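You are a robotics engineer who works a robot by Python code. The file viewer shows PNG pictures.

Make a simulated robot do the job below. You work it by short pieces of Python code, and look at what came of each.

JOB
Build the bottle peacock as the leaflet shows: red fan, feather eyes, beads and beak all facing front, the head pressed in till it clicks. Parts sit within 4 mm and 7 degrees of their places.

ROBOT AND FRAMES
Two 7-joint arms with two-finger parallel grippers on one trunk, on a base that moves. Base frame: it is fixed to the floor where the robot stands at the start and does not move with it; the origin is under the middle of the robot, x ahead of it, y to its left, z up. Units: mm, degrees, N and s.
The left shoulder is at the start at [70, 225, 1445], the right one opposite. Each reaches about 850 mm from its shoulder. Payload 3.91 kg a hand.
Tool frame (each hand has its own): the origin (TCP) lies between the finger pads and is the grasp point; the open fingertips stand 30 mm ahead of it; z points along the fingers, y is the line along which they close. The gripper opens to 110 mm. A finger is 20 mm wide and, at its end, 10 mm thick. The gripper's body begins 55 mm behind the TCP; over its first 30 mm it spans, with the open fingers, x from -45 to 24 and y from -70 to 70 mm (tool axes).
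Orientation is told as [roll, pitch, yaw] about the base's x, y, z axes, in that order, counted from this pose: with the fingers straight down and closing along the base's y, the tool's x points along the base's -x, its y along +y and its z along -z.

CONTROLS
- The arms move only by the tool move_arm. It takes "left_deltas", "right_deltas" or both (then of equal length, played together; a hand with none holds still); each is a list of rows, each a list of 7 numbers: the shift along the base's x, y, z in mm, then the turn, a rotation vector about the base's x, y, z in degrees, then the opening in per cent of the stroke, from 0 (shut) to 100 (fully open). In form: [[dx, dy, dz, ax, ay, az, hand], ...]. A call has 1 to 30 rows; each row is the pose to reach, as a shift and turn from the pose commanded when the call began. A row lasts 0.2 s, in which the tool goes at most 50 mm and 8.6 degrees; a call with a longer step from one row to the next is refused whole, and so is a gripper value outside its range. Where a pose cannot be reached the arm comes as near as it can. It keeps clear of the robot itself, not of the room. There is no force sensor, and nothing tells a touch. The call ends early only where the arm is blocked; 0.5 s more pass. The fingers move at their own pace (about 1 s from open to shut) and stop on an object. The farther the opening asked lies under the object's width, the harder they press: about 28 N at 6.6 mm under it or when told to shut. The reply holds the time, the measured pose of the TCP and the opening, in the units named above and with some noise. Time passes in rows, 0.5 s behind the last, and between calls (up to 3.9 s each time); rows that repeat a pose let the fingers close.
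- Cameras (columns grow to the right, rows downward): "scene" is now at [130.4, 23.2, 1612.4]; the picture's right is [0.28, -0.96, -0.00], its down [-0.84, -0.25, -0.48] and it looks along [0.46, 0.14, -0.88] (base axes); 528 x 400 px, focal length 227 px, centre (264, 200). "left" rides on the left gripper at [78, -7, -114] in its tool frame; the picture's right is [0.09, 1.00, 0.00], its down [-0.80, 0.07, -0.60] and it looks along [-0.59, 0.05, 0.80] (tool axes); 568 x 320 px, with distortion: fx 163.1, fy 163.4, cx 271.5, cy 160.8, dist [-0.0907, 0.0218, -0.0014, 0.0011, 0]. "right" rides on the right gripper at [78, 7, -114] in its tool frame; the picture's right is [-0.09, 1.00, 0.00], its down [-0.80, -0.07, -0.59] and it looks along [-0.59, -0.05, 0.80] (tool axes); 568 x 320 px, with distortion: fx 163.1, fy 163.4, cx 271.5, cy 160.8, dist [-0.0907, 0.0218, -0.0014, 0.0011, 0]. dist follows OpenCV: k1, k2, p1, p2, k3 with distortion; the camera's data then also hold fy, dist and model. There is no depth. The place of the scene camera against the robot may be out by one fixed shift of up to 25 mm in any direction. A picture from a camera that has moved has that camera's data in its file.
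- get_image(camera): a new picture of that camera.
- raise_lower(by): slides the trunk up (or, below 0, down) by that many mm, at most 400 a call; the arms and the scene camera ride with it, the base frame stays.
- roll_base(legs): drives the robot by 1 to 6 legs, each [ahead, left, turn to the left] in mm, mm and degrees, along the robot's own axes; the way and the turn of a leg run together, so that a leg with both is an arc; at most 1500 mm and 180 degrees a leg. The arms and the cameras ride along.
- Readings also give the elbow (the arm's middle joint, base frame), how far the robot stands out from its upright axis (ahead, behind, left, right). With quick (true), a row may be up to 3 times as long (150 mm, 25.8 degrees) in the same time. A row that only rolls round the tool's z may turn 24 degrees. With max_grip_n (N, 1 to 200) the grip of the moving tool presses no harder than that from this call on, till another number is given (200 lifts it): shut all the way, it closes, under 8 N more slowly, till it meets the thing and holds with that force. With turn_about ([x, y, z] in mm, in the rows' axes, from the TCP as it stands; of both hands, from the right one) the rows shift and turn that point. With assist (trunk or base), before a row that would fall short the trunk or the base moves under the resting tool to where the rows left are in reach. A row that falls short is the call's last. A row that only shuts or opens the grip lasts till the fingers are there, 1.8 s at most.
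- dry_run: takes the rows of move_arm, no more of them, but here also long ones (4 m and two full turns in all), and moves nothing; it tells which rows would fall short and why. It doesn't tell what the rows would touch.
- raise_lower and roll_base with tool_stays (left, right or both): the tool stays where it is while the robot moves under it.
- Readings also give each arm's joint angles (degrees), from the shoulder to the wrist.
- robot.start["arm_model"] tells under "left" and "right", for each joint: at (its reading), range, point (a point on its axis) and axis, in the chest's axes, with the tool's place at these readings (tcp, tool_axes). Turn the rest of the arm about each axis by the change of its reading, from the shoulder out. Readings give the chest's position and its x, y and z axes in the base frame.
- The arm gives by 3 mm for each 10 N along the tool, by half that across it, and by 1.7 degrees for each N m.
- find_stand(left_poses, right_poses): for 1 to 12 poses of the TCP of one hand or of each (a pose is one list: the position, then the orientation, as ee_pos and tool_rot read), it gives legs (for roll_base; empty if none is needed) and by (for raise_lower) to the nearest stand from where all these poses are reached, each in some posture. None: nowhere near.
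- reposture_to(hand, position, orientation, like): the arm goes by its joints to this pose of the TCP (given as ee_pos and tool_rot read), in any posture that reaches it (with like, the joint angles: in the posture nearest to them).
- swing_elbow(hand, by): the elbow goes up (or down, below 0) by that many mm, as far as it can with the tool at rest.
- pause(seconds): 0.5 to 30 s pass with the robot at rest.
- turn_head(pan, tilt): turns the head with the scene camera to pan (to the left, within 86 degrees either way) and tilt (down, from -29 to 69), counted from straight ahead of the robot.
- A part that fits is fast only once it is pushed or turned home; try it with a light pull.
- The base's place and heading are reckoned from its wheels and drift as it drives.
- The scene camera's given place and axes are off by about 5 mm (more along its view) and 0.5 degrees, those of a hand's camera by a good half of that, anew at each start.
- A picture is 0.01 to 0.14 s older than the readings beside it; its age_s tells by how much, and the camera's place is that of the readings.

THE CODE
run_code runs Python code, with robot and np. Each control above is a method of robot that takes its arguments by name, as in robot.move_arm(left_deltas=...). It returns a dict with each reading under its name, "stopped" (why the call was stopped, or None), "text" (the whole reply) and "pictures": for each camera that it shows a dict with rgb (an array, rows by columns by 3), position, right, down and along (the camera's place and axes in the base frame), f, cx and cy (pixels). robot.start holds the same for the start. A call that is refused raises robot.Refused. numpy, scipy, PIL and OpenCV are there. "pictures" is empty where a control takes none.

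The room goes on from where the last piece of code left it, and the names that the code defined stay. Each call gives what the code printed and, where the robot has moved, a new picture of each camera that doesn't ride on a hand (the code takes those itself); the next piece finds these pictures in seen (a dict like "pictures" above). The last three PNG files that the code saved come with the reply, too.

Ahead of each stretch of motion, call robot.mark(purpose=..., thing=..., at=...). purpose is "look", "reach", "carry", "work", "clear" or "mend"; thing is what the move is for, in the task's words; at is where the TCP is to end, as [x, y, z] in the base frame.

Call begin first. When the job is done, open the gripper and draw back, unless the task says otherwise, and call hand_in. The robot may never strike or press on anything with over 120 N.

Request:
begin()

```text
The code runs in /workdir/runs/start0.
time: 0.0
left_ee_pos: [485.1, 178.6, 1136.5]
left_tool_rot: [0.0, 0.0, 0.1]
left_finger_gap: 110.0
left_joint angles: [88.1, 40.5, -95.2, 97.0, -83.7, -2.3, 146.4]
left_elbow: [309.1, 407.4, 1437.3]
right_ee_pos: [284.3, -115.6, 1051.8]
right_tool_rot: [-0.2, 0.1, 0.0]
right_finger_gap: 109.8
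right_joint angles: [-24.8, 9.1, -22.4, 131.6, -6.1, -105.3, 29.9]
right_elbow: [-41.7, -265.8, 1165.3]
trunk travel left (down, up): [-940.0, 0.0]
robot x, y, heading: [0.8, 2.5, -0.1]
stands out: [542.0, 265.0, 475.0, 330.0]
chest position: [4.6, 2.0, 1443.9]
chest axes: [[1.0, 0.0, -0.0029], [0.0, 1.0, -0.0006], [0.0029, 0.0006, 1.0]]
head pan, tilt: [16.4, 61.3]
at 0 s; pictures: scene
```

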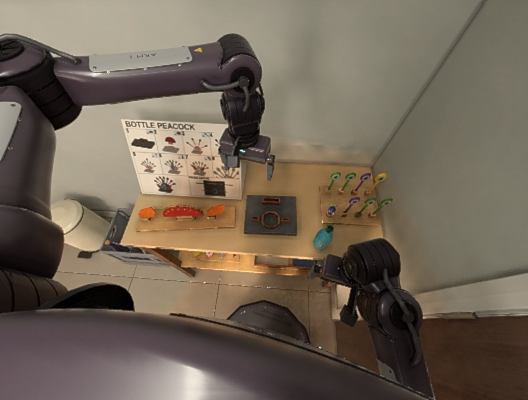

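```python
from PIL import Image
import numpy as np, cv2
print(robot.start.keys())
print({k:v for k,v in robot.start.items() if k not in('pictures','text')})
def save(p,name,s=3,box=None):
    im=Image.fromarray(p['rgb'])
    if box: im=im.crop(box)
    im=im.resize((int(im.width*s),int(im.height*s)),Image.LANCZOS); im.save(name)
P={}
for c in ['scene','left','right']:
    r=robot.get_image(camera=c)
    P[c]=r['pictures'][c]
    print(c,{k:v for k,v in P[c].items() if k!='rgb'})
save(P['scene'],'s.png',5,(100,100,420,290))
save(P['left'],'l.png',2.5)
save(P['right'],'r.png',2.5)
```

```text
dict_keys(['stopped', 'text', 'time', 'left_ee_pos', 'left_tool_rot', 'left_finger_gap', 'left_joint angles', 'left_elbow', 'right_ee_pos', 'right_tool_rot', 'right_finger_gap', 'right_joint angles', 'right_elbow', 'trunk travel left (down, up)', 'robot x, y, heading', 'stands out', 'chest position', 'chest axes', 'head pan, tilt', 'pictures', 'arm_model'])
{'stopped': None, 'time': 0.0, 'left_ee_pos': [485.1, 178.6, 1136.5], 'left_tool_rot': [0.0, 0.0, 0.1], 'left_finger_gap': 110.0, 'left_joint angles': [88.1, 40.5, -95.2, 97.0, -83.7, -2.3, 146.4], 'left_elbow': [309.1, 407.4, 1437.3], 'right_ee_pos': [284.3, -115.6, 1051.8], 'right_tool_rot': [-0.2, 0.1, 0.0], 'right_finger_gap': 109.8, 'right_joint angles': [-24.8, 9.1, -22.4, 131.6, -6.1, -105.3, 29.9], 'right_elbow': [-41.7, -265.8, 1165.3], 'trunk travel left (down, up)': [-940.0, 0.0], 'robot x, y, heading': [0.8, 2.5, -0.1], 'stands out': [542.0, 265.0, 475.0, 330.0], 'chest position': [4.6, 2.0, 1443.9], 'chest axes': [[1.0, 0.0, -0.0029], [0.0, 1.0, -0.0006], [0.0029, 0.0006, 1.0]], 'head pan, tilt': [16.4, 61.3], 'arm_model': {'left': {'at': [88.11, 40.53, -95.21, 97.0, -83.72, -2.3, 146.41], 'range': [[-66.0, 170.0], [-23.0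, 147.0], [-147.0, 147.0], [2.0, 144.0], [-84.0, 84.0], [-115.0, 115.0], [-172.0, 172.0]], 'point': [[65.7, 154.2, 0.5], [65.7, 224.2, 0.5], [134.1, 282.7, -1.5], [306.5, 404.0, -8.4], [479.0, 178.4, -39.6], [476.9, 176.8, -114.6], [477.2, 176.8, -169.6]], 'axis': [[0.0, -1.0, -0.0006], [0.03, -0.0005, 0.9995], [-0.7597, -0.6499, 0.0224], [-0.0888, 0.0695, -0.9936], [-0.8325, -0.5529, 0.0357], [-0.5533, 0.833, -0.0024], [-0.005, -0.0004, 1.0]], 'slides': [False, False, False, False, False, False, False], 'tcp': [477.8, 176.9, -304.6], 'tool_axes': [[-1.0, 0.0, -0.005], [0.0, 1.0, 0.0004], [0.005, 0.0004, -1.0]]}, 'right': {'at': [-24.84, 9.1, -22.37, 131.61, -6.11, -105.32, 29.91], 'range': [[-66.0, 170.0], [-23.0, 147.0], [-147.0, 147.0], [2.0, 144.0], [-84.0, 84.0], [-115.0, 115.0], [-172.0, 172.0]], 'point': [[65.7, -155.8, 0.3], [65.7, -225.8, 0.3], [28.7, -240.0, -80.5], [-41.6, -265.6, -277.8], [214.8, -153.0, -221.0], [277.4, -116.9, -201.0], [277.6, -116.9, -256.0]], 'axis': [[0.0, -1.0, -0.0006], [-0.9087, -0.0002, 0.4174], [-0.4121, -0.1577, -0.8974], [0.4069, -0.9131, -0.0265], [0.2332, 0.1319, -0.9634], [0.4986, -0.8668, 0.0021], [0.0044, 0.0002, -1.0]], 'slides': [False, False, False, False, False, False, False], 'tcp': [278.2, -116.9, -390.9], 'tool_axes': [[-1.0, 0.0, -0.0044], [0.0, 1.0, 0.0002], [0.0044, 0.0002, -1.0]]}}}
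scene {'position': array([ 130.4,   23.2, 1612.4]), 'right': array([ 2.829e-01, -9.591e-01, -3.000e-04]), 'down': array([-0.8428, -0.2485, -0.4774]), 'along': array([ 0.4579,  0.1353, -0.8787]), 'f': 227.1, 'cx': 264.0, 'cy': 200.0, 'age_s': 0.037}
left {'position': array([ 405.8,  170.7, 1250.1]), 'right': array([-0.0874,  0.9962, -0.0026]), 'down': array([0.8023, 0.0719, 0.5926]), 'along': array([ 0.5904,  0.0497, -0.8055]), 'f': 163.1, 'cx': 271.5, 'cy': 160.8, 'fy': 163.4, 'dist': array([-0.0907,  0.0218, -0.0014,  0.0011,  0.    ]), 'model': 'radial', 'age_s': 0.024}
right {'position': array([ 206.9, -109.7, 1166.3]), 'right': array([ 8.95e-02,  9.96e-01, -2.00e-04]), 'down': array([ 0.8019, -0.0719,  0.5932]), 'along': array([ 0.5908, -0.0533, -0.805 ]), 'f': 163.1, 'cx': 271.5, 'cy': 160.8, 'fy': 163.4, 'dist': array([-0.0907,  0.0218, -0.0014,  0.0011,  0.    ]), 'model': 'radial', 'age_s': 0.042}
at 0 s; pictures: s.png, l.png, r.png
```

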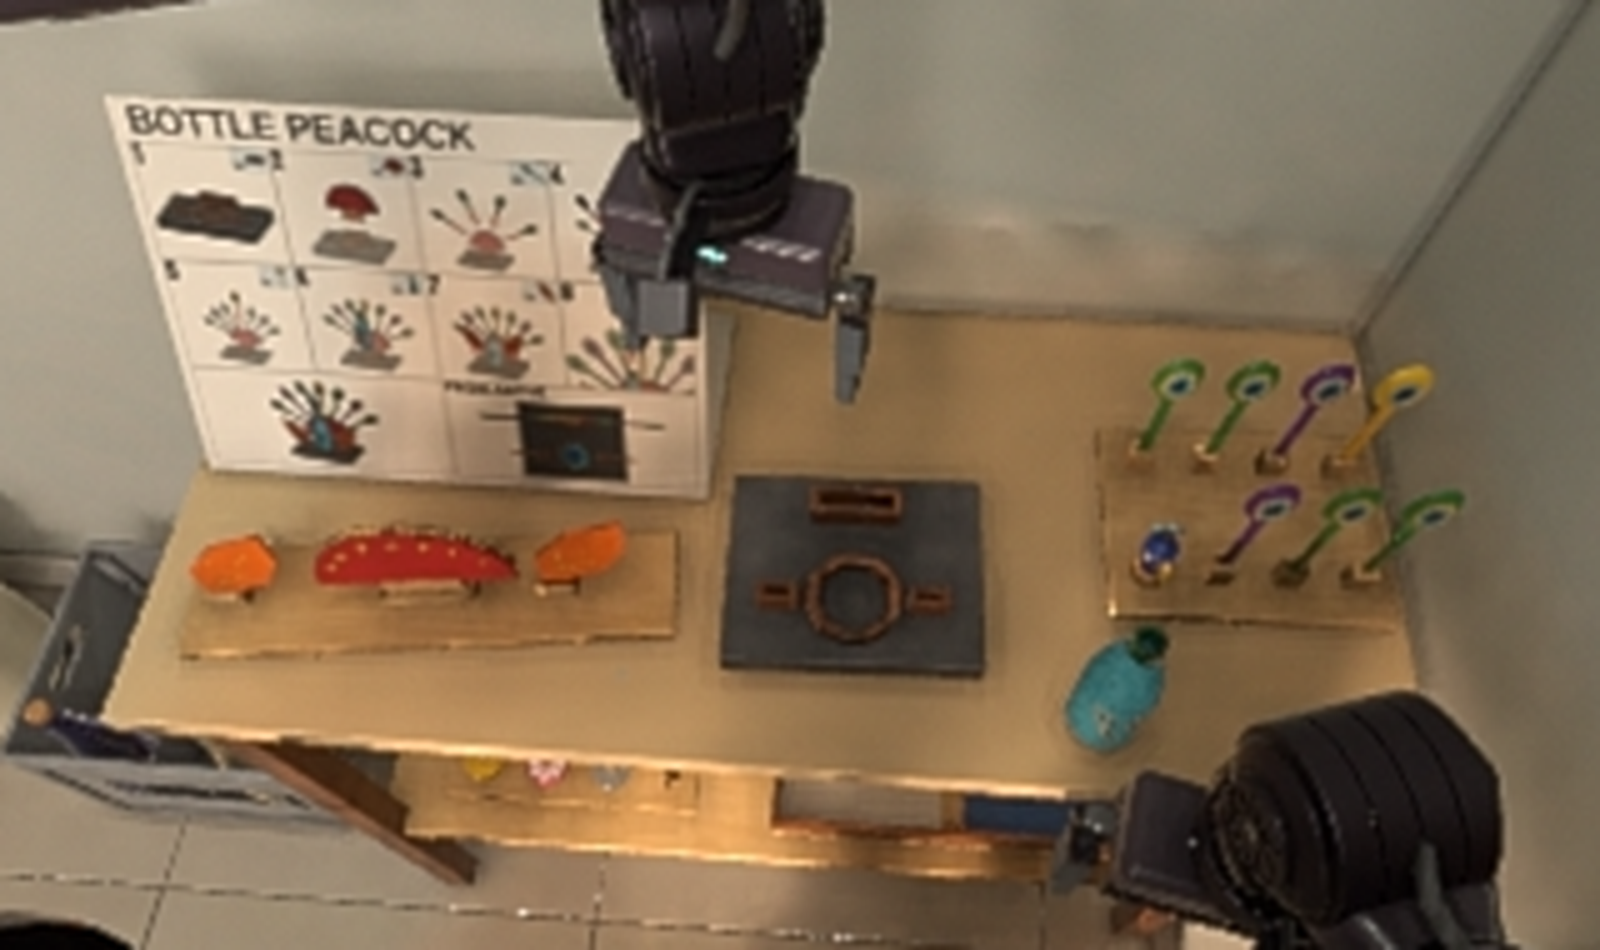

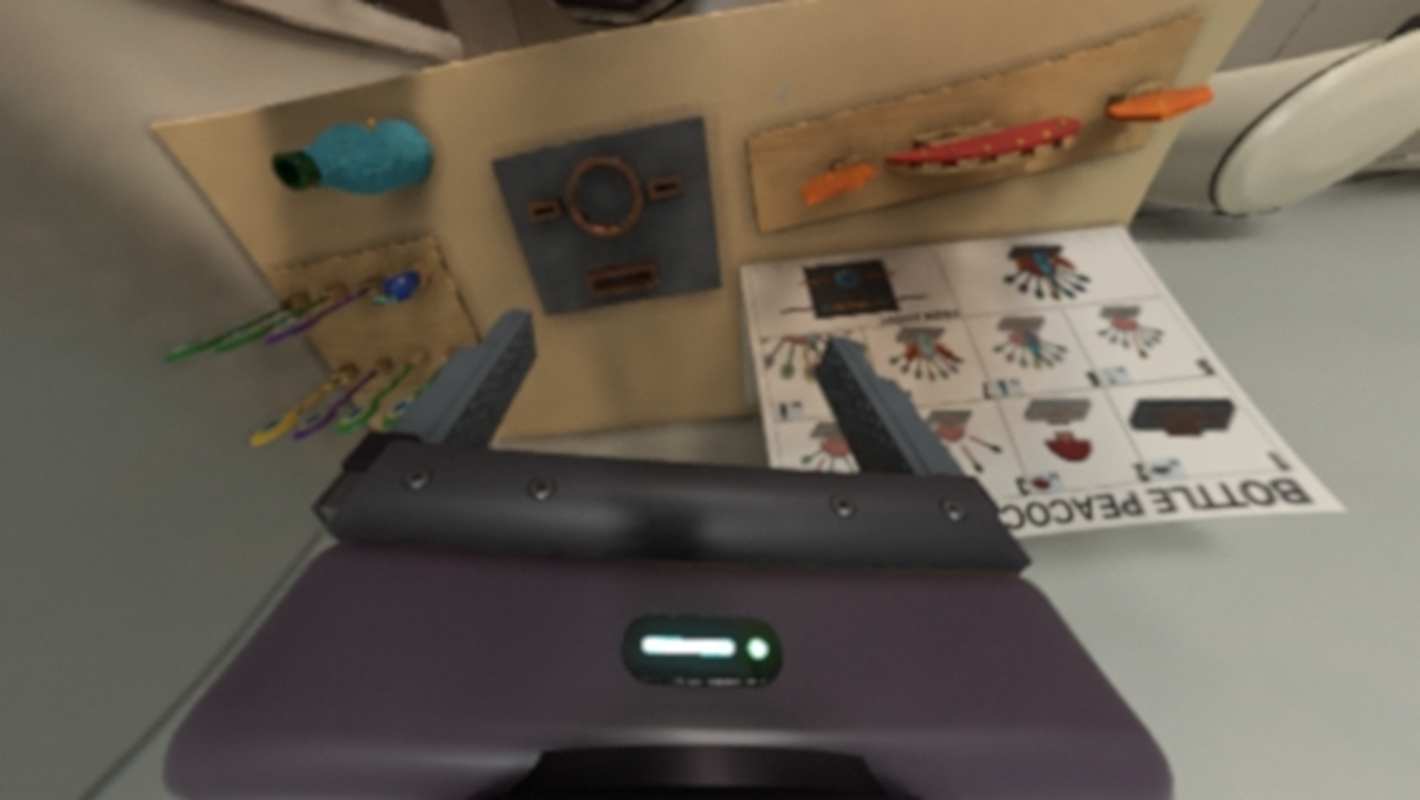

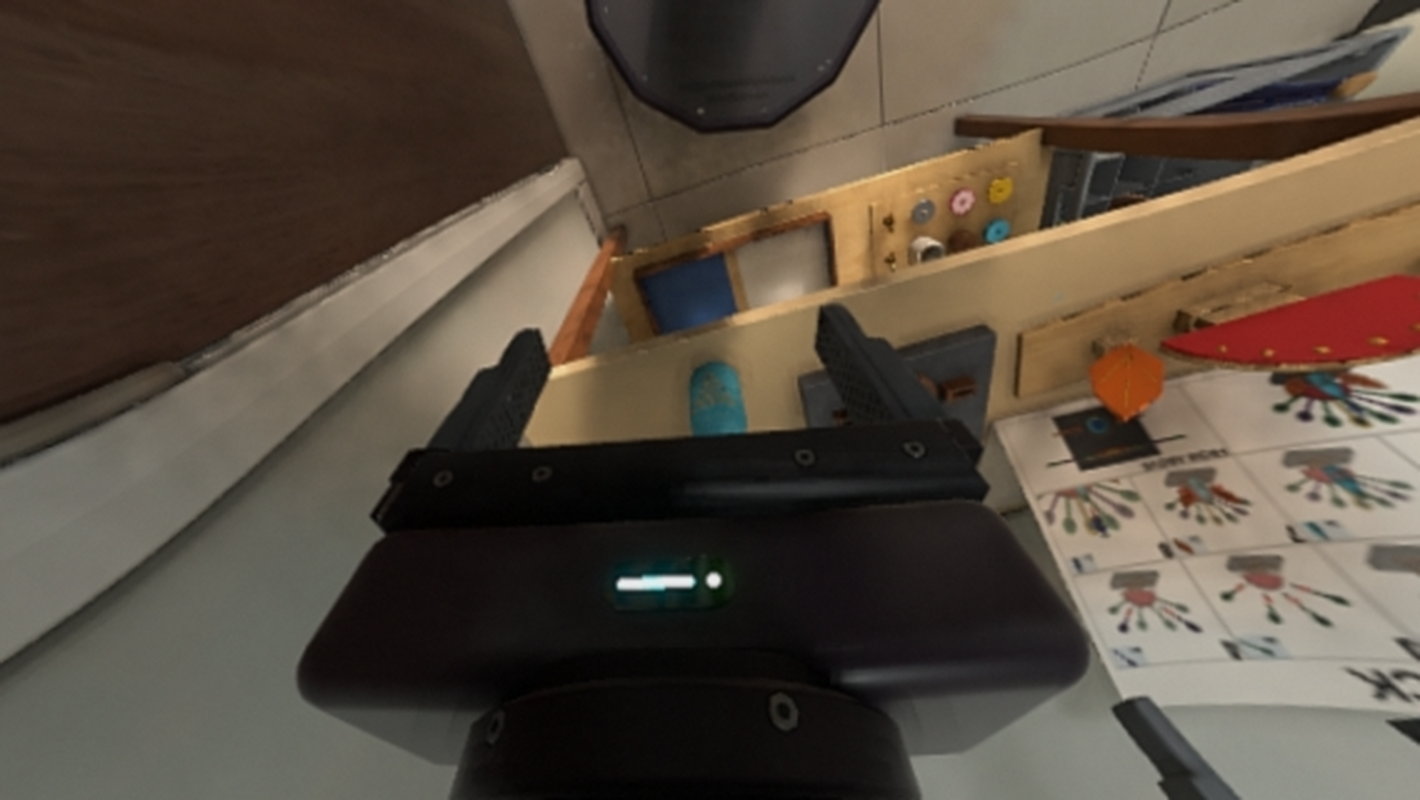

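```python
def axes(p): return np.array([p['right'],p['down'],p['along']],float)
def Kof(p): return np.array([[p['f'],0,p['cx']],[0,p.get('fy',p['f']),p['cy']],[0,0,1.]])
def Dof(p): return np.array(p['dist'],float) if 'dist' in p else np.zeros(5)
def ray(p,u,v):
    x=cv2.undistortPointsIter(np.array([[[u,v]]],float),Kof(p),Dof(p),None,None,(cv2.TERM_CRITERIA_COUNT|cv2.TERM_CRITERIA_EPS,100,1e-9))[0,0]
    d=axes(p).T@np.array([x[0],x[1],1.]); return np.array(p['position'],float),d/np.linalg.norm(d)
def proj(p,X):
    X=np.asarray(X,float); sh=X.shape[:-1]
    c=(X.reshape(-1,3)-p['position'])@axes(p).T
    x=c[:,0]/c[:,2]; y=c[:,1]/c[:,2]; k1,k2,p1,p2,k3=Dof(p); r2=x*x+y*y
    rad=1+k1*r2+k2*r2*r2+k3*r2**3
    xd=x*rad+2*p1*x*y+p2*(r2+2*x*x); yd=y*rad+p1*(r2+2*y*y)+2*p2*x*y
    K=Kof(p); uv=np.stack([K[0,0]*xd+K[0,2],K[1,1]*yd+K[1,2]],-1)
    uv[c[:,2]<=0]=-1e4
    return uv.reshape(*sh,2)
def tri(*obs):
    A=np.zeros((3,3));b=np.zeros(3);R=[]
    for p,u,v in obs:
        o,d=ray(p,u,v);M=np.eye(3)-np.outer(d,d);A+=M;b+=M@o;R.append((o,M))
    X=np.linalg.solve(A,b); return X,[round(float(np.linalg.norm(M@(X-o))),1) for o,M in R]
def onz(p,u,v,z):
    o,d=ray(p,u,v); return o+d*(z-o[2])/d[2]
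def onplane(p,u,v,P0,n):
    o,d=ray(p,u,v); n=np.asarray(n,float); return o+d*((np.asarray(P0)-o)@n)/(d@n)
def rect(p,O,ex,ey,W,H,s=2,img=None):
    # O top-left corner, ex right, ey down, in mm
    a,b=np.meshgrid(np.arange(int(W*s))/s,np.arange(int(H*s))/s)
    X=np.asarray(O,float)+a[...,None]*np.asarray(ex,float)+b[...,None]*np.asarray(ey,float)
    uv=proj(p,X).astype(np.float32)
    return cv2.remap(p['rgb'] if img is None else img,uv[...,0],uv[...,1],cv2.INTER_CUBIC)
def avg(cam,n=6):
    ps=[robot.get_image(camera=cam)['pictures'][cam] for i in range(n)]
    q=dict(ps[-1]); q['rgb']=np.mean([p['rgb'].astype(float) for p in ps],0).round().astype(np.uint8)
    q['position']=np.mean([p['position'] for p in ps],0)
    for k in('right','down','along'): q[k]=np.mean([p[k] for p in ps],0)
    return q
np.set_printoptions(precision=1,suppress=True,linewidth=160)
S=lambda x,y:(P['scene'],100+(x+.5)/5-.5,100+(y+.5)/5-.5)
L=lambda x,y:(P['left'],(x+.5)/2.5-.5,(y+.5)/2.5-.5)
Rr=lambda x,y:(P['right'],(x+.5)/2.5-.5,(y+.5)/2.5-.5)
print('base FL',tri(S(722,665),L(703,118),Rr(990,327)))
print('base FR',tri(S(985,672),L(494,160)))
print('base BL',tri(S(737,477),L(720,287)))
print('base BR',tri(S(980,484),L(546,313)))
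print('leaf BR',tri(S(708,498),L(741,266),Rr(997,421)))
print('leaf BL',tri(S(207,466),L(1127,226)))
print('leaf TL',tri(S(107,96),L(1344,511)))
print('bottle top',tri(S(1150,642),L(292,170)))
print('rack FR',tri(S(676,633),L(749,136),Rr(1019,334)))
print('rack FL',tri(S(182,655),L(1203,12)))
print('yellow',tri(S(1405,385),L(270,432)))
print('table FR',tri(S(1425,812),L(153,124)))
```

```text
base FL (array([404.1, 187.2, 800.9]), [8.4, 5.1, 4.0])
base FR (array([455.8, -12.8, 788.3]), [2.8, 2.8])
base BL (array([595.4, 240.1, 726. ]), [0.2, 0.2])
base BR (array([616.6,  27.3, 791.7]), [4.7, 4.7])
leaf BR (array([537.8, 245.6, 798.9]), [8.2, 6.4, 2.4])
leaf BL (array([442.7, 641.5, 817.8]), [8.7, 8.7])
leaf TL (array([ 579.3,  654.4, 1075.9]), [6.6, 6.6])
bottle top (array([ 450.5, -103.6,  934.9]), [5.1, 5.1])
rack FR (array([418. , 231. , 794.9]), [7.0, 6.3, 3.6])
rack FL (array([293. , 581. , 807.9]), [8.9, 8.9])
yellow (array([ 700.3, -246.1,  941. ]), [8.9, 8.9])
table FR (array([ 441.5, -335.8,  801.3]), [7.2, 7.2])
at 0 s; pictures: none, as the robot has not moved
```

```python
A0={c:avg(c,10) for c in ['scene','left','right']}
# homography-free rectification
BR=np.array([537.8,245.6,798.9]);BL=np.array([442.7,641.5,805]);TL=np.array([579.3,654.4,1075.9])
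ex=(BR-BL)/np.linalg.norm(BR-BL); up=TL-BL; up-=ex*(up@ex); H=np.linalg.norm(up); up/=H; print(H,np.linalg.norm(BR-BL),up,ex)
for c in ['scene','left','right']:
    im=rect(A0[c],BL+up*(H+20)-ex*20,ex,-up,450,H+50,3.2)
    Image.fromarray(im).save(f'leaf_{c}.png')
```

```text
303.27979013383816 407.20760061668784 [0.4 0.1 0.9] [ 0.2 -1.  -0. ]
at 0 s; pictures: leaf_scene.png, leaf_left.png, leaf_right.png
```

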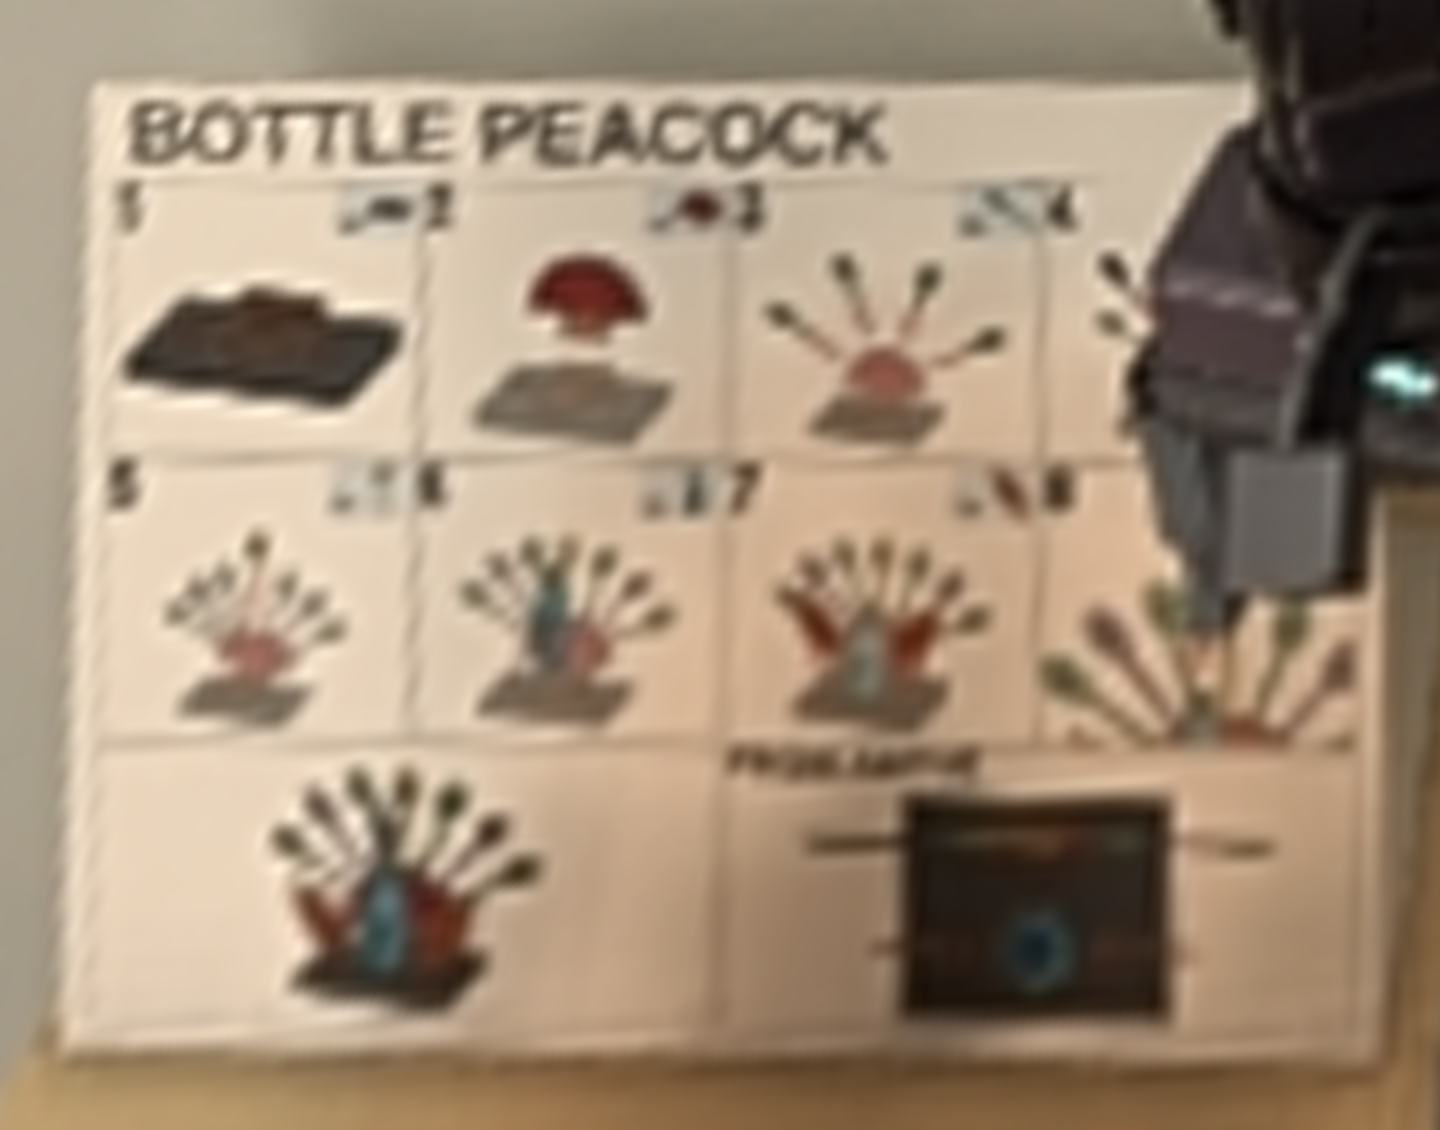

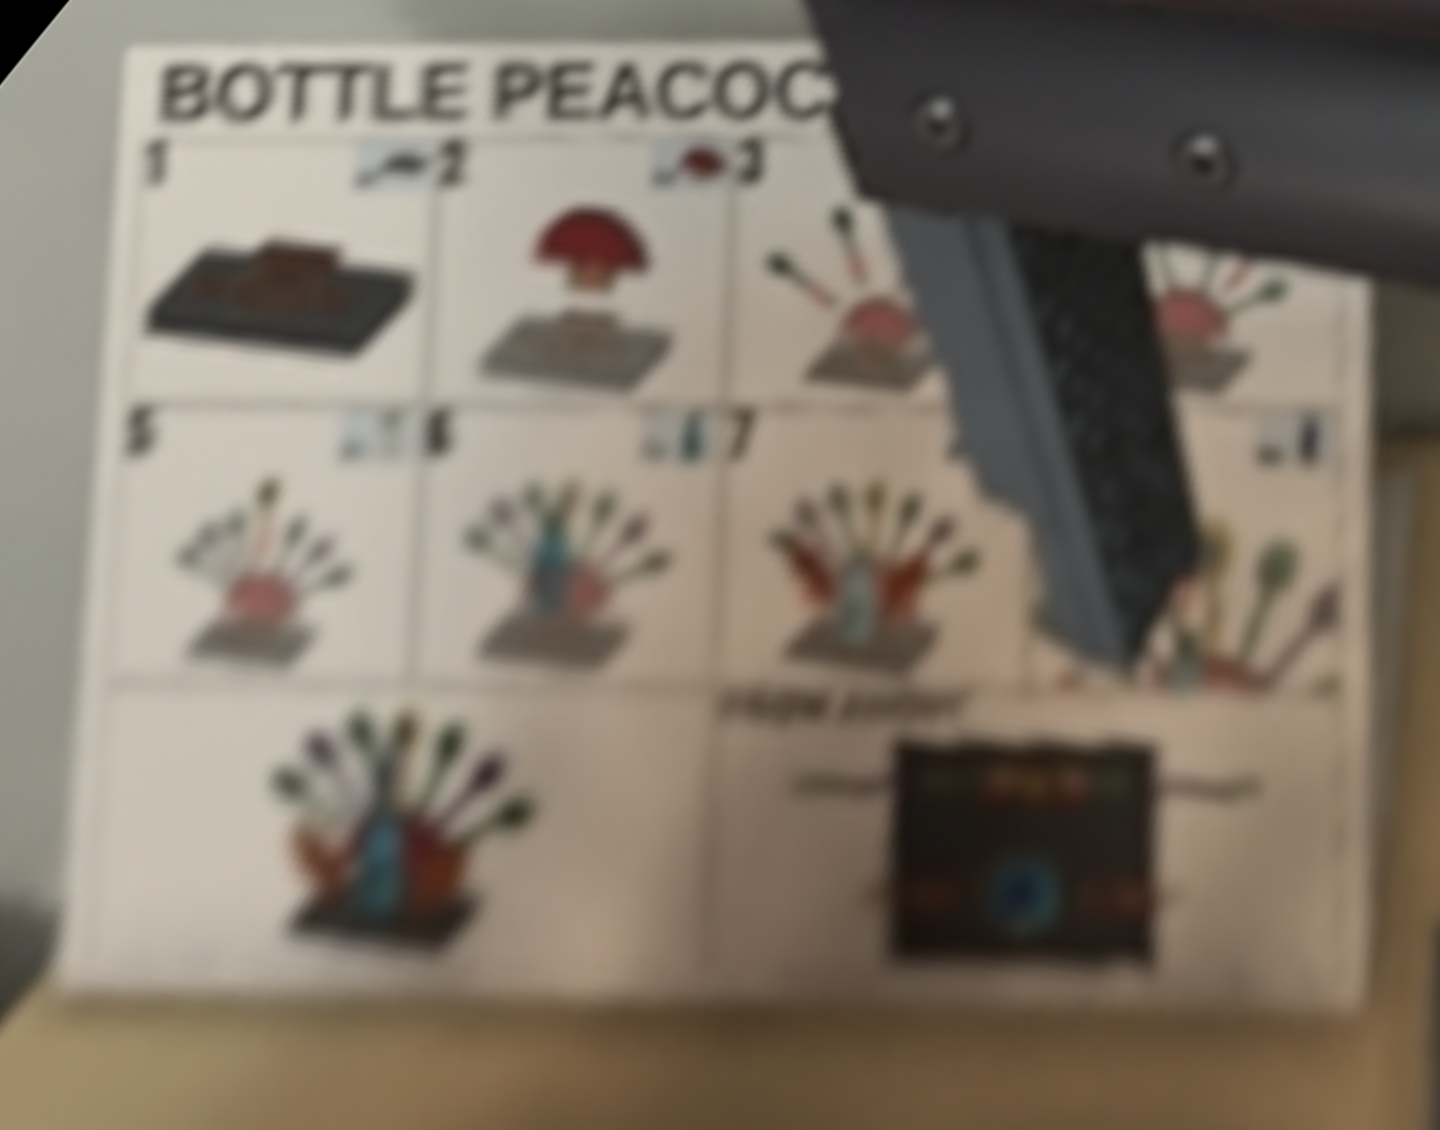

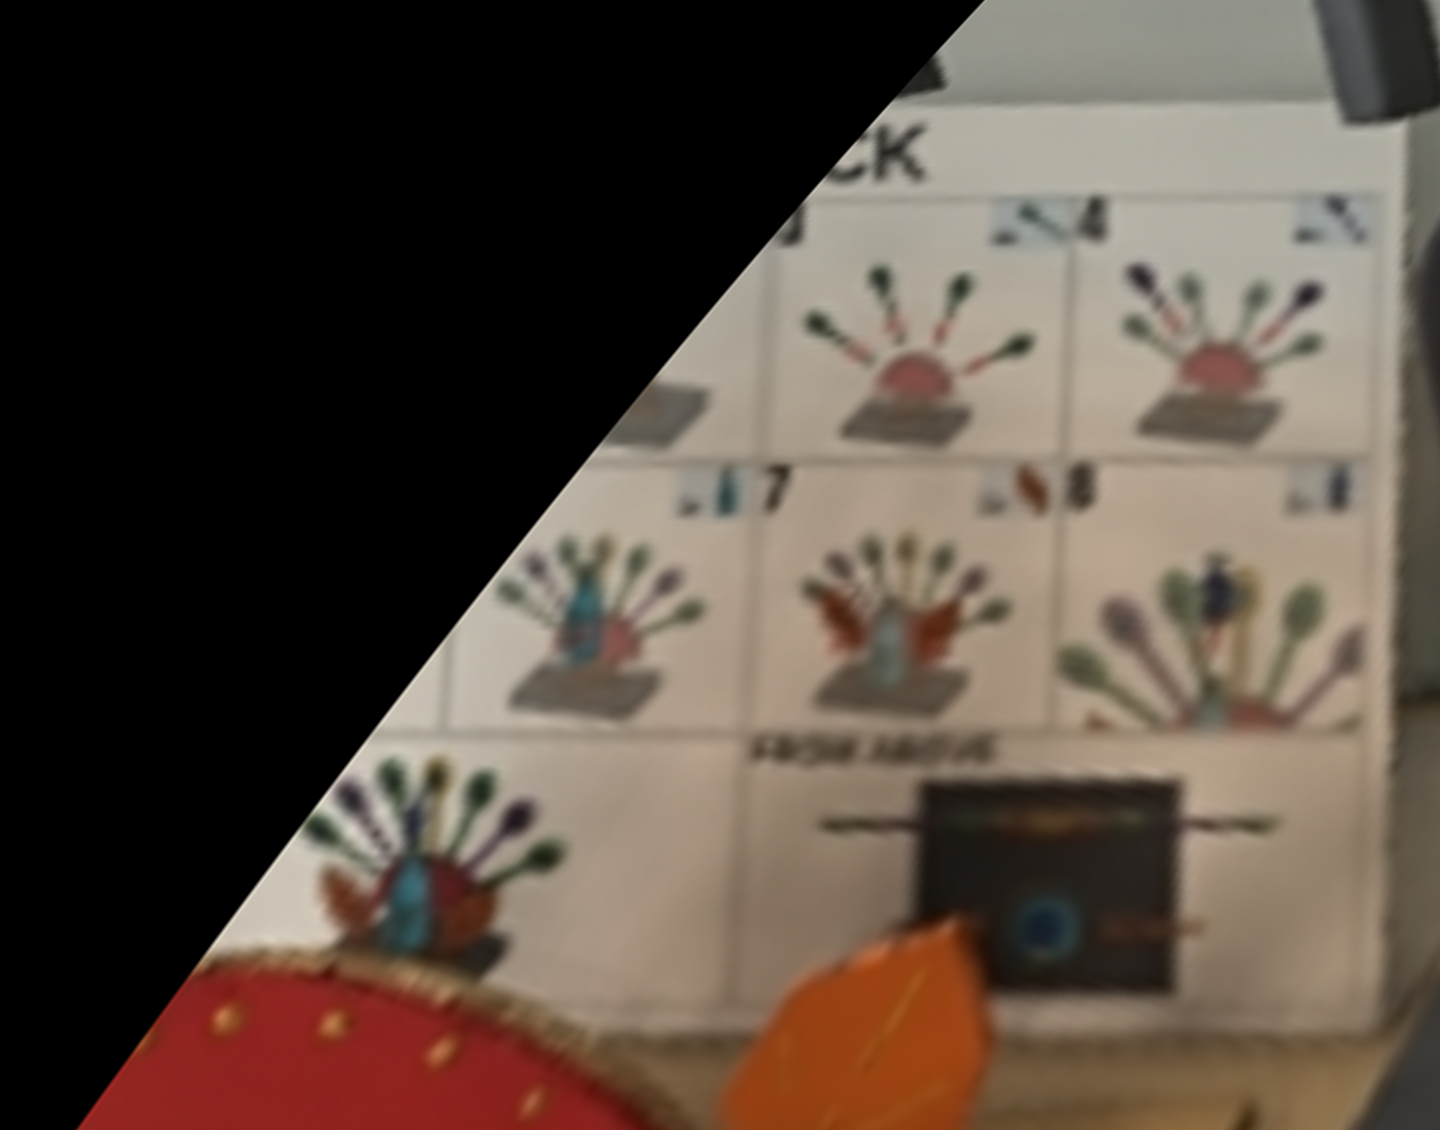

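```python
save(A0['scene'],'a.png',12,(305,160,405,260))
save(A0['scene'],'b.png',8,(125,185,305,245))
save(A0['left'],'c.png',7,(50,30,230,190))
```

```text
at 0 s; pictures: a.png, b.png, c.png
```

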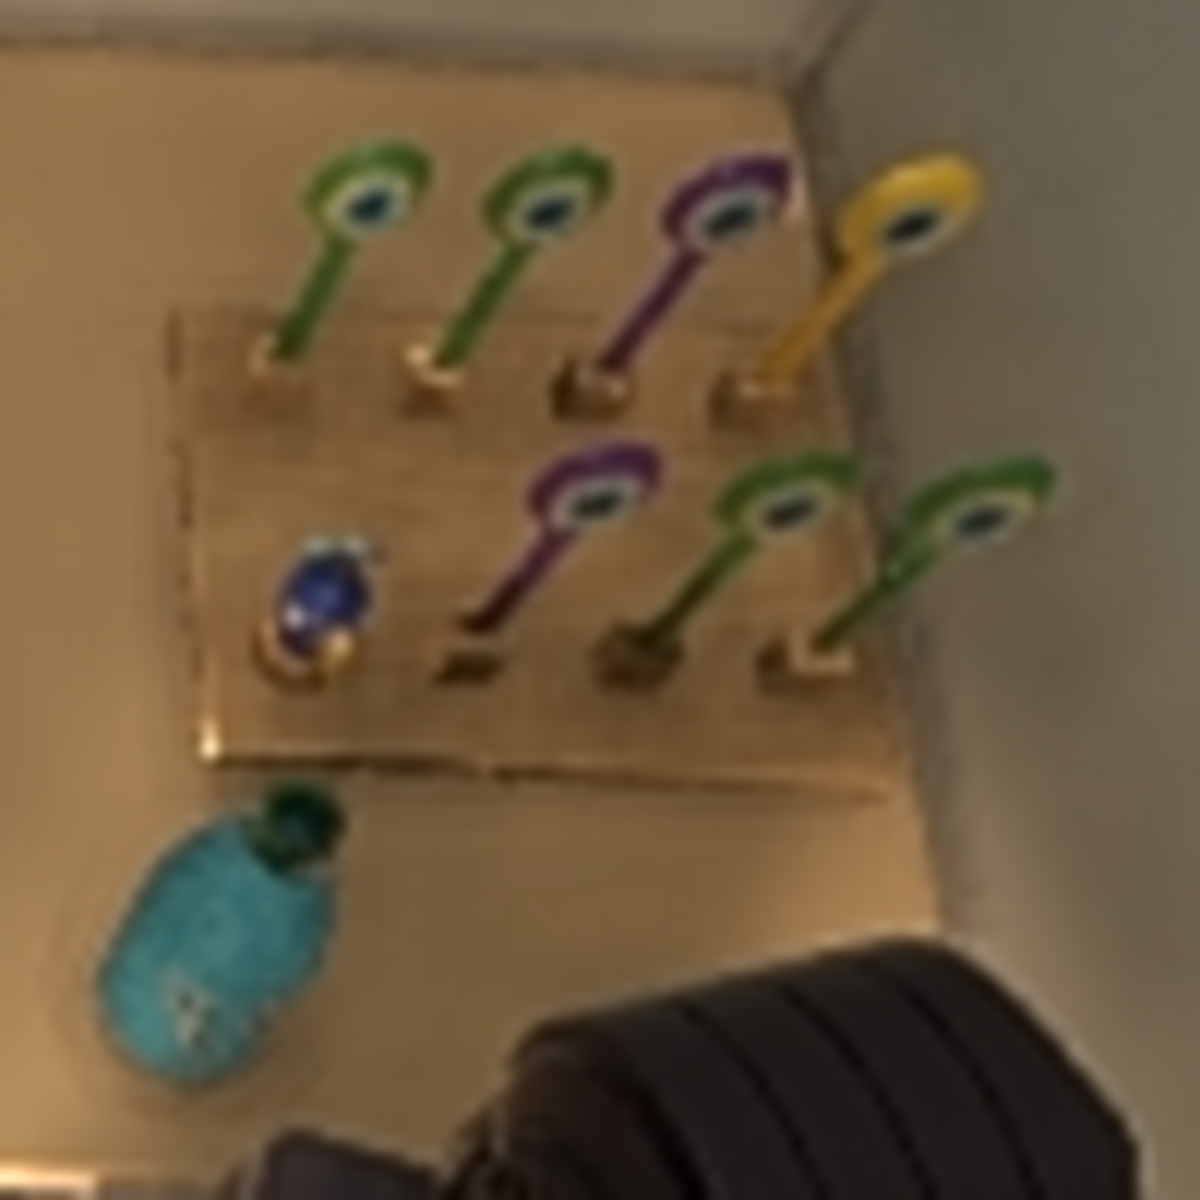

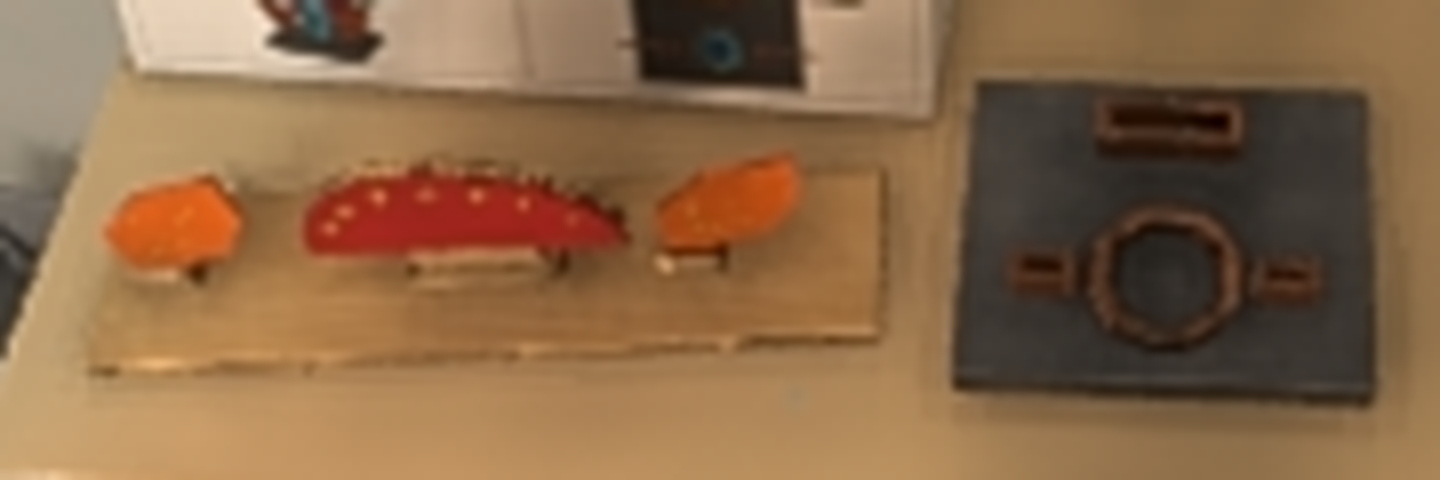

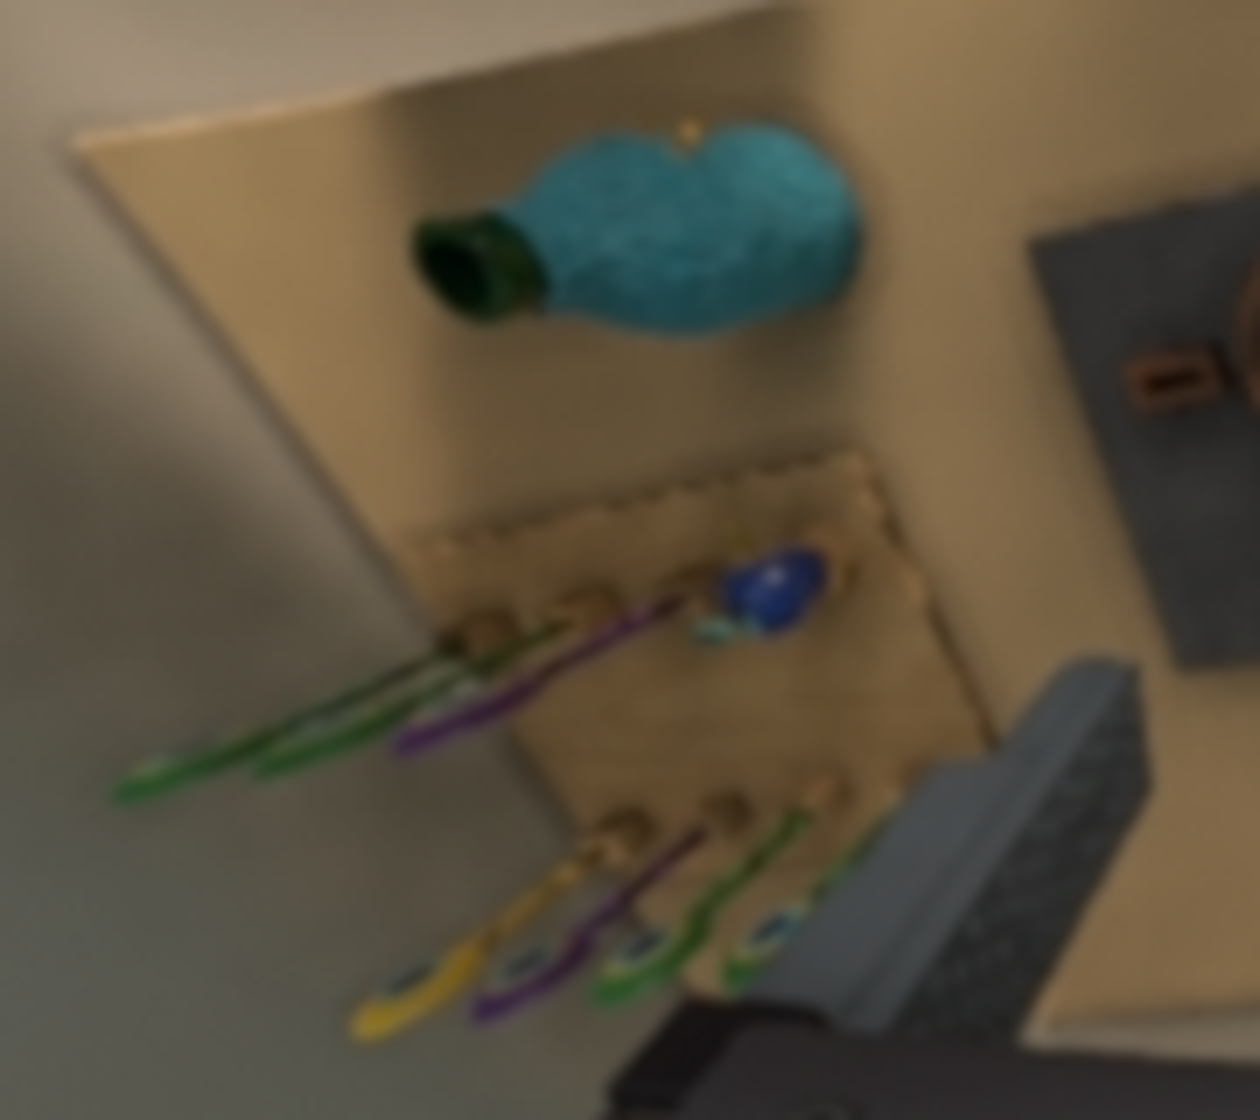

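```python
save(A0['left'],'a.png',5,(190,0,500,135))
save(A0['right'],'b.png',5,(260,90,568,200))
save(A0['scene'],'c.png',3)
```

```text
at 0 s; pictures: a.png, b.png, c.png
```

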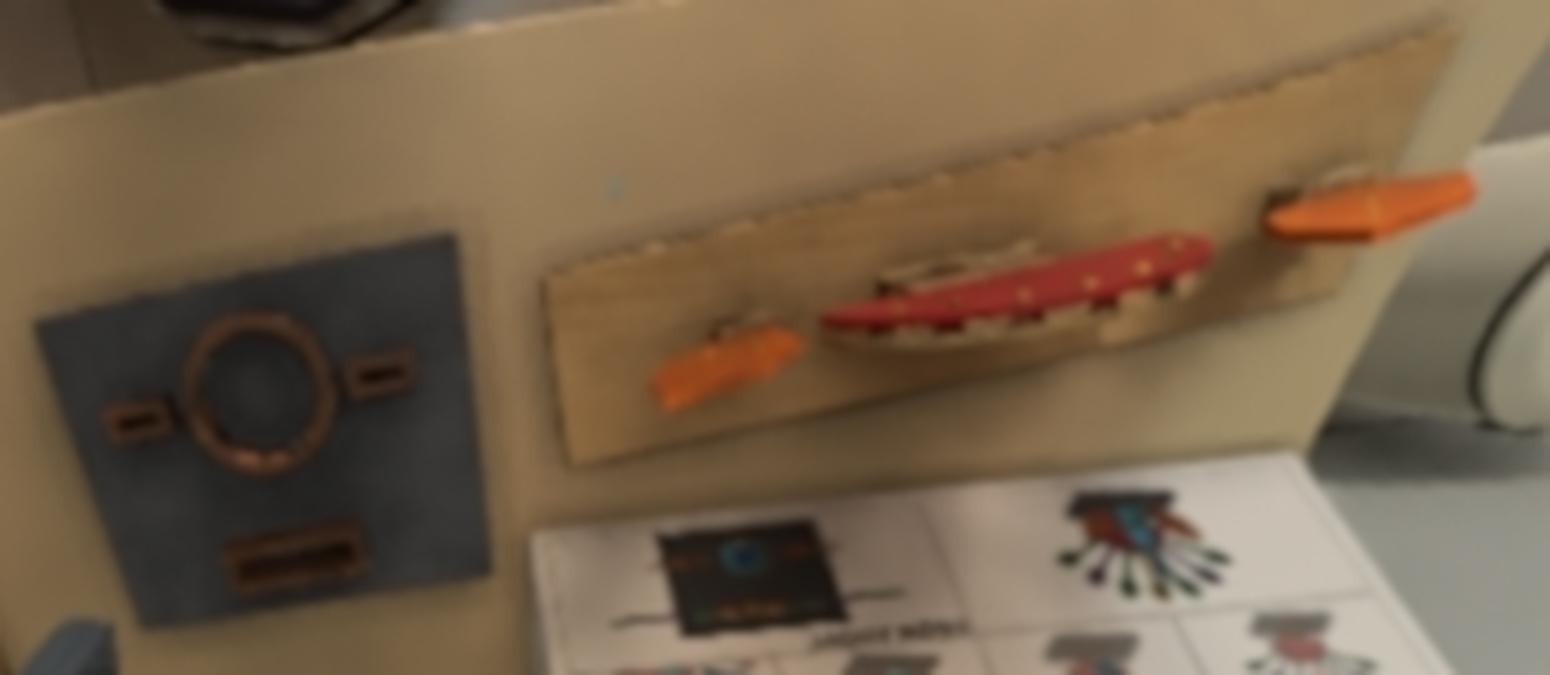

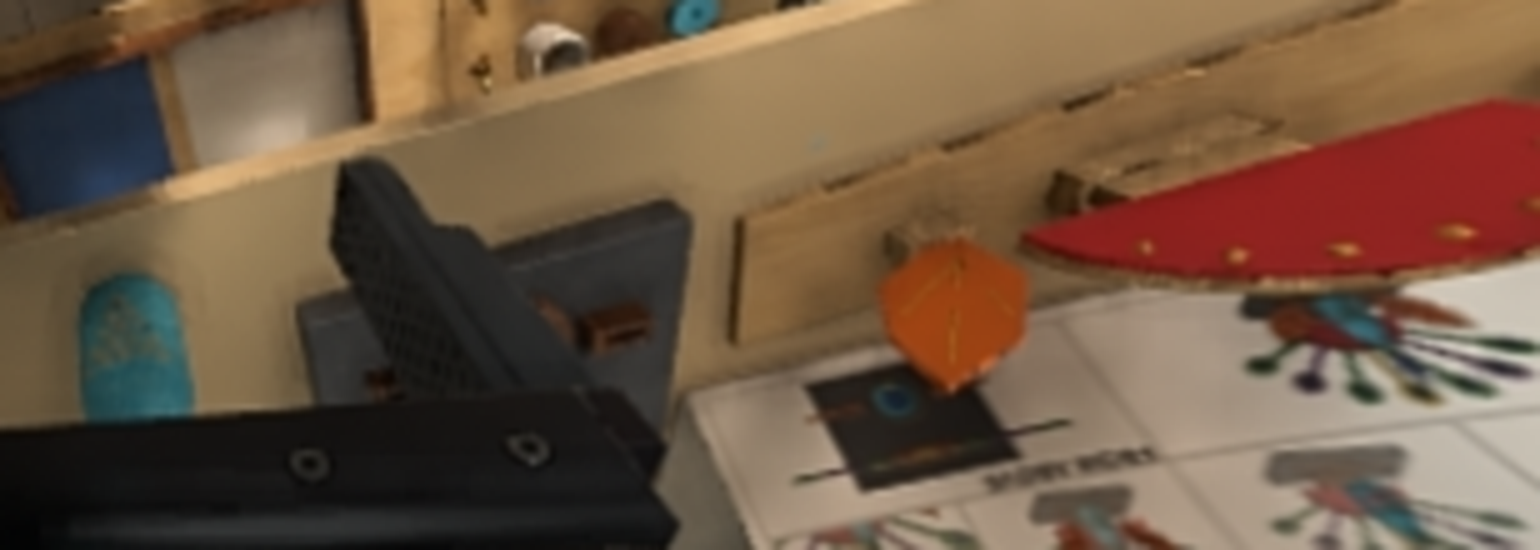

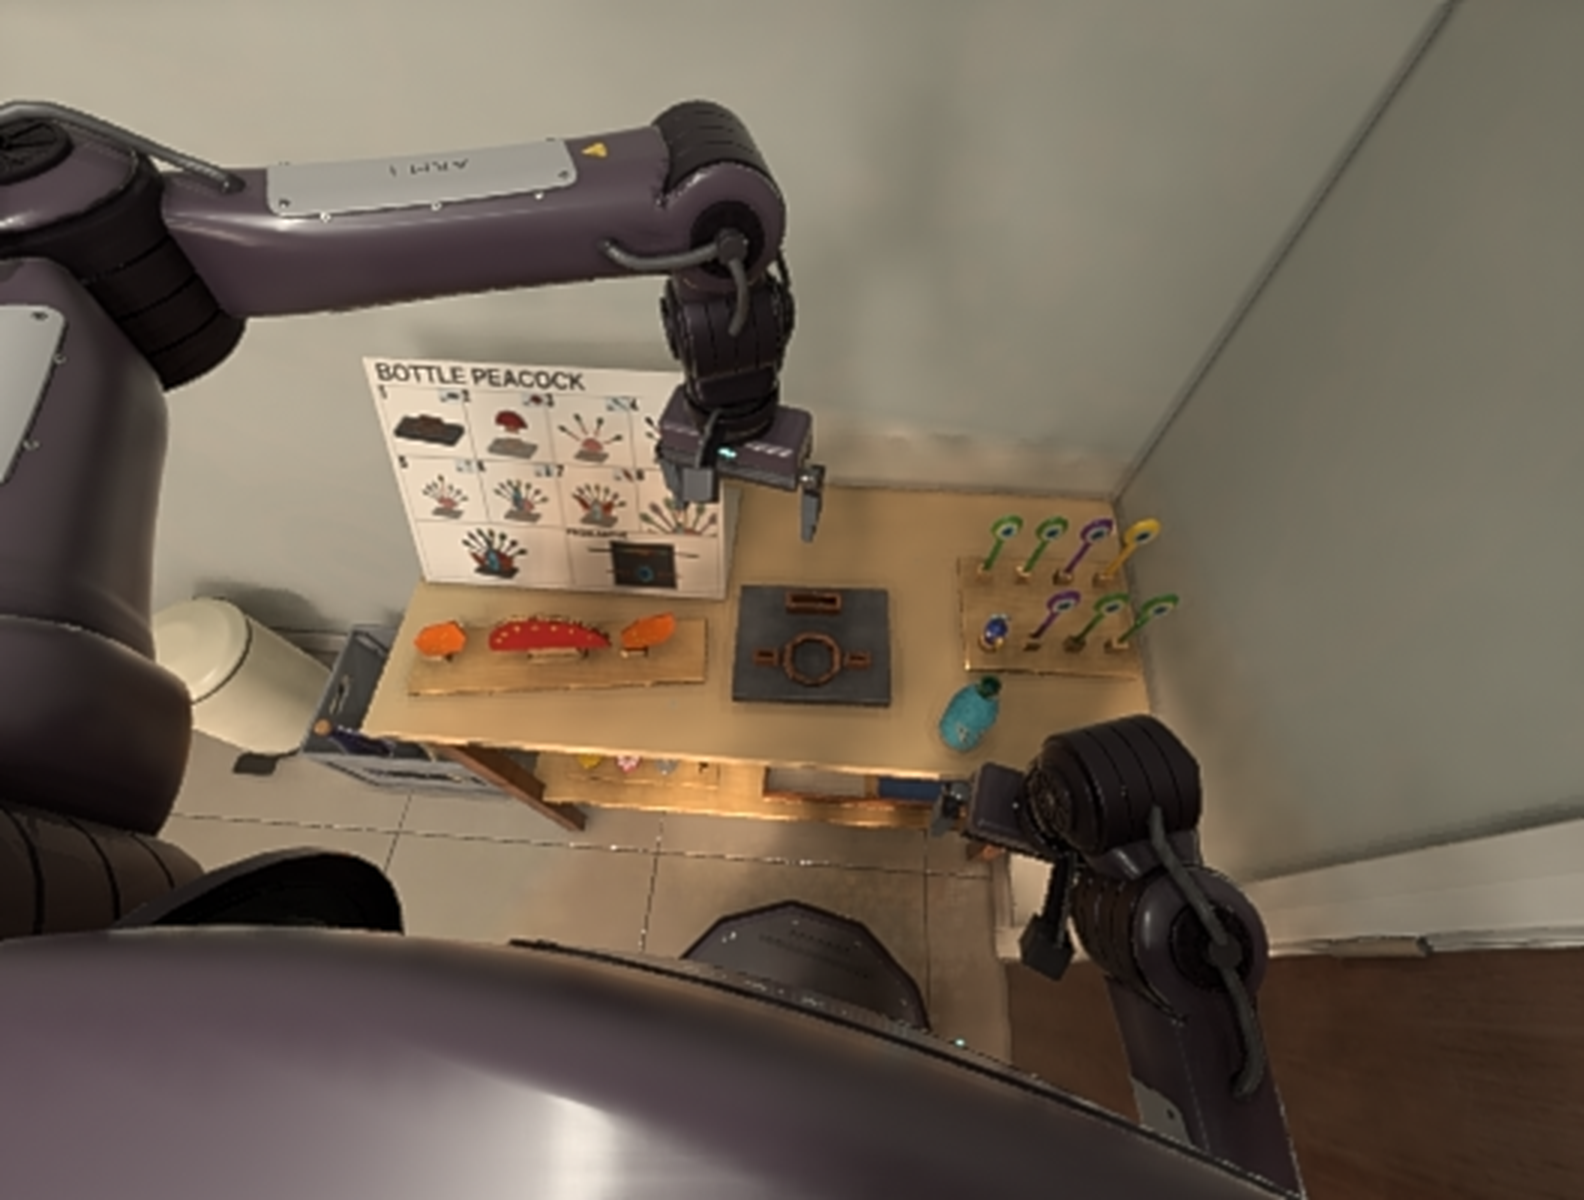

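```python
from scipy.optimize import least_squares
from scipy.spatial.transform import Rotation as Rot
def Z(cam,box,s): return lambda x,y:(cam,box[0]+(x+.5)/s-.5,box[1]+(y+.5)/s-.5)
Sa=Z('scene',(305,160),12);Sb=Z('scene',(125,185),8);Sc=Z('scene',(0,0),3);S5=Z('scene',(100,100),5)
Lc=Z('left',(50,30),7);La=Z('left',(190,0),5);Rb=Z('right',(260,90),5);L2=Z('left',(0,0),2.5);R2=Z('right',(0,0),2.5)
obs={'bFL':[Sb(953,378),La(456,236),Rb(690,222)],'bFR':[Sb(1376,392),La(37,324),Rb(300,325)],'bBL':[Sb(978,83),La(491,574)],'bBR':[Sb(1368,93),La(141,630)],
'slotL':[Sb(1043,268),La(379,375),Rb(622,324)],'slotR':[Sb(1286,277),La(138,422)],'slotF':[Sb(1170,118),La(298,563)],'ring':[Sb(1167,274),La(260,393)],
'rFR':[Sb(880,333),La(545,280),Rb(741,222)],'rBR':[Sb(880,170),La(573,464),Rb(736,343)],'rFL':[Sb(90,368),La(1458,25)],
'spot':[Sb(795,396),La(617,188),Rb(817,143)],'leafBR':[Sb(936,119),La(533,535),Rb(690,400)],'leafBL':[Sb(137,72),La(1295,453)],'leafTL':[S5(107,96),L2(1344,511)],
'wingRtip':[Sb(793,157),La(668,408),Rb(953,390)],'fanR':[Sb(628,240),La(822,320),Rb(1023,238)],
'bottle':[Sa(302,820),Lc(455,263)],'yel':[Sa(910,226),Lc(408,978)],'pur2':[Sa(730,218),Lc(520,963)],'gr2':[Sa(545,213),Lc(642,945)],'gr1':[Sa(368,207),Lc(772,930)],
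'frFL':[Sa(208,750),Lc(862,458)],'head':[Sa(328,592),Lc(765,595)]}
names=list(obs)
def camadj(p,d):
    q=dict(p);R=Rot.from_rotvec(np.radians(d[3:6])).as_matrix()
    q['position']=p['position']+d[:3]
    for k in('right','down','along'): q[k]=R@p[k]
    return q
X0=np.array([tri(*[(A0[c],u,v) for c,u,v in obs[n]])[0] for n in names])
def res(x):
    cams={c:camadj(A0[c],x[6*i:6*i+6]) for i,c in enumerate(['scene','left','right'])}
    X=x[18:].reshape(-1,3);r=[]
    for n,Xi in zip(names,X):
        for c,u,v in obs[n]: r+=list((proj(cams[c],Xi)-[u,v])/.5)
    r+=list(x[:3]/15)+list(x[3:6]/.5)+list(x[6:9]/2.5)+list(x[9:12]/.3)+list(x[12:15]/2.5)+list(x[15:18]/.3)
    return np.array(r)
sol=least_squares(res,np.r_[np.zeros(18),X0.ravel()],loss='soft_l1')
print(sol.x[:18].reshape(3,6),np.sqrt(np.mean(sol.fun**2)))
X=dict(zip(names,sol.x[18:].reshape(-1,3)))
for n in names: print(n,X[n])
C0={c:camadj(A0[c],sol.x[6*i:6*i+6]) for i,c in enumerate(['scene','left','right'])}
```

```text
[[ 6.1  3.6 12.4  0.1 -0.1  0.1]
 [ 0.2  0.  -3.4 -0.1 -0.1 -0.1]
 [-0.3 -0.1  2.5  0.3 -0.   0. ]] 0.5235863575040155
bFL [407.9 188.8 819.7]
bFR [456.4  -3.7 817. ]
bBL [559.9 226.5 821.7]
bBR [606.3  35.4 827.4]
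slotL [464.4 161.4 834.9]
slotR [492.3  48.8 841.2]
slotF [554.3 125.1 845.7]
ring [477.2 105.1 836.8]
rFR [422.  233.4 802.1]
rBR [503.8 263.1 802.7]
rFL [297.6 588.8 806.8]
spot [381.9 260.9 797.5]
leafBR [541.8 247.2 805.9]
leafBL [451.7 659.  801.3]
leafTL [ 599.4  689.8 1062.4]
wingRtip [455.4 273.8 907.8]
fanR [422.2 355.6 836.7]
bottle [451.8 -95.2 950. ]
yel [ 699.  -243.6  940.6]
pur2 [ 685.7 -191.1  941.5]
gr2 [ 672.  -137.5  941.5]
gr1 [662.  -86.4 938.8]
frFL [536.2 -88.8 803.3]
head [ 573.  -108.2  856.3]
at 0 s; pictures: none, as the robot has not moved
```

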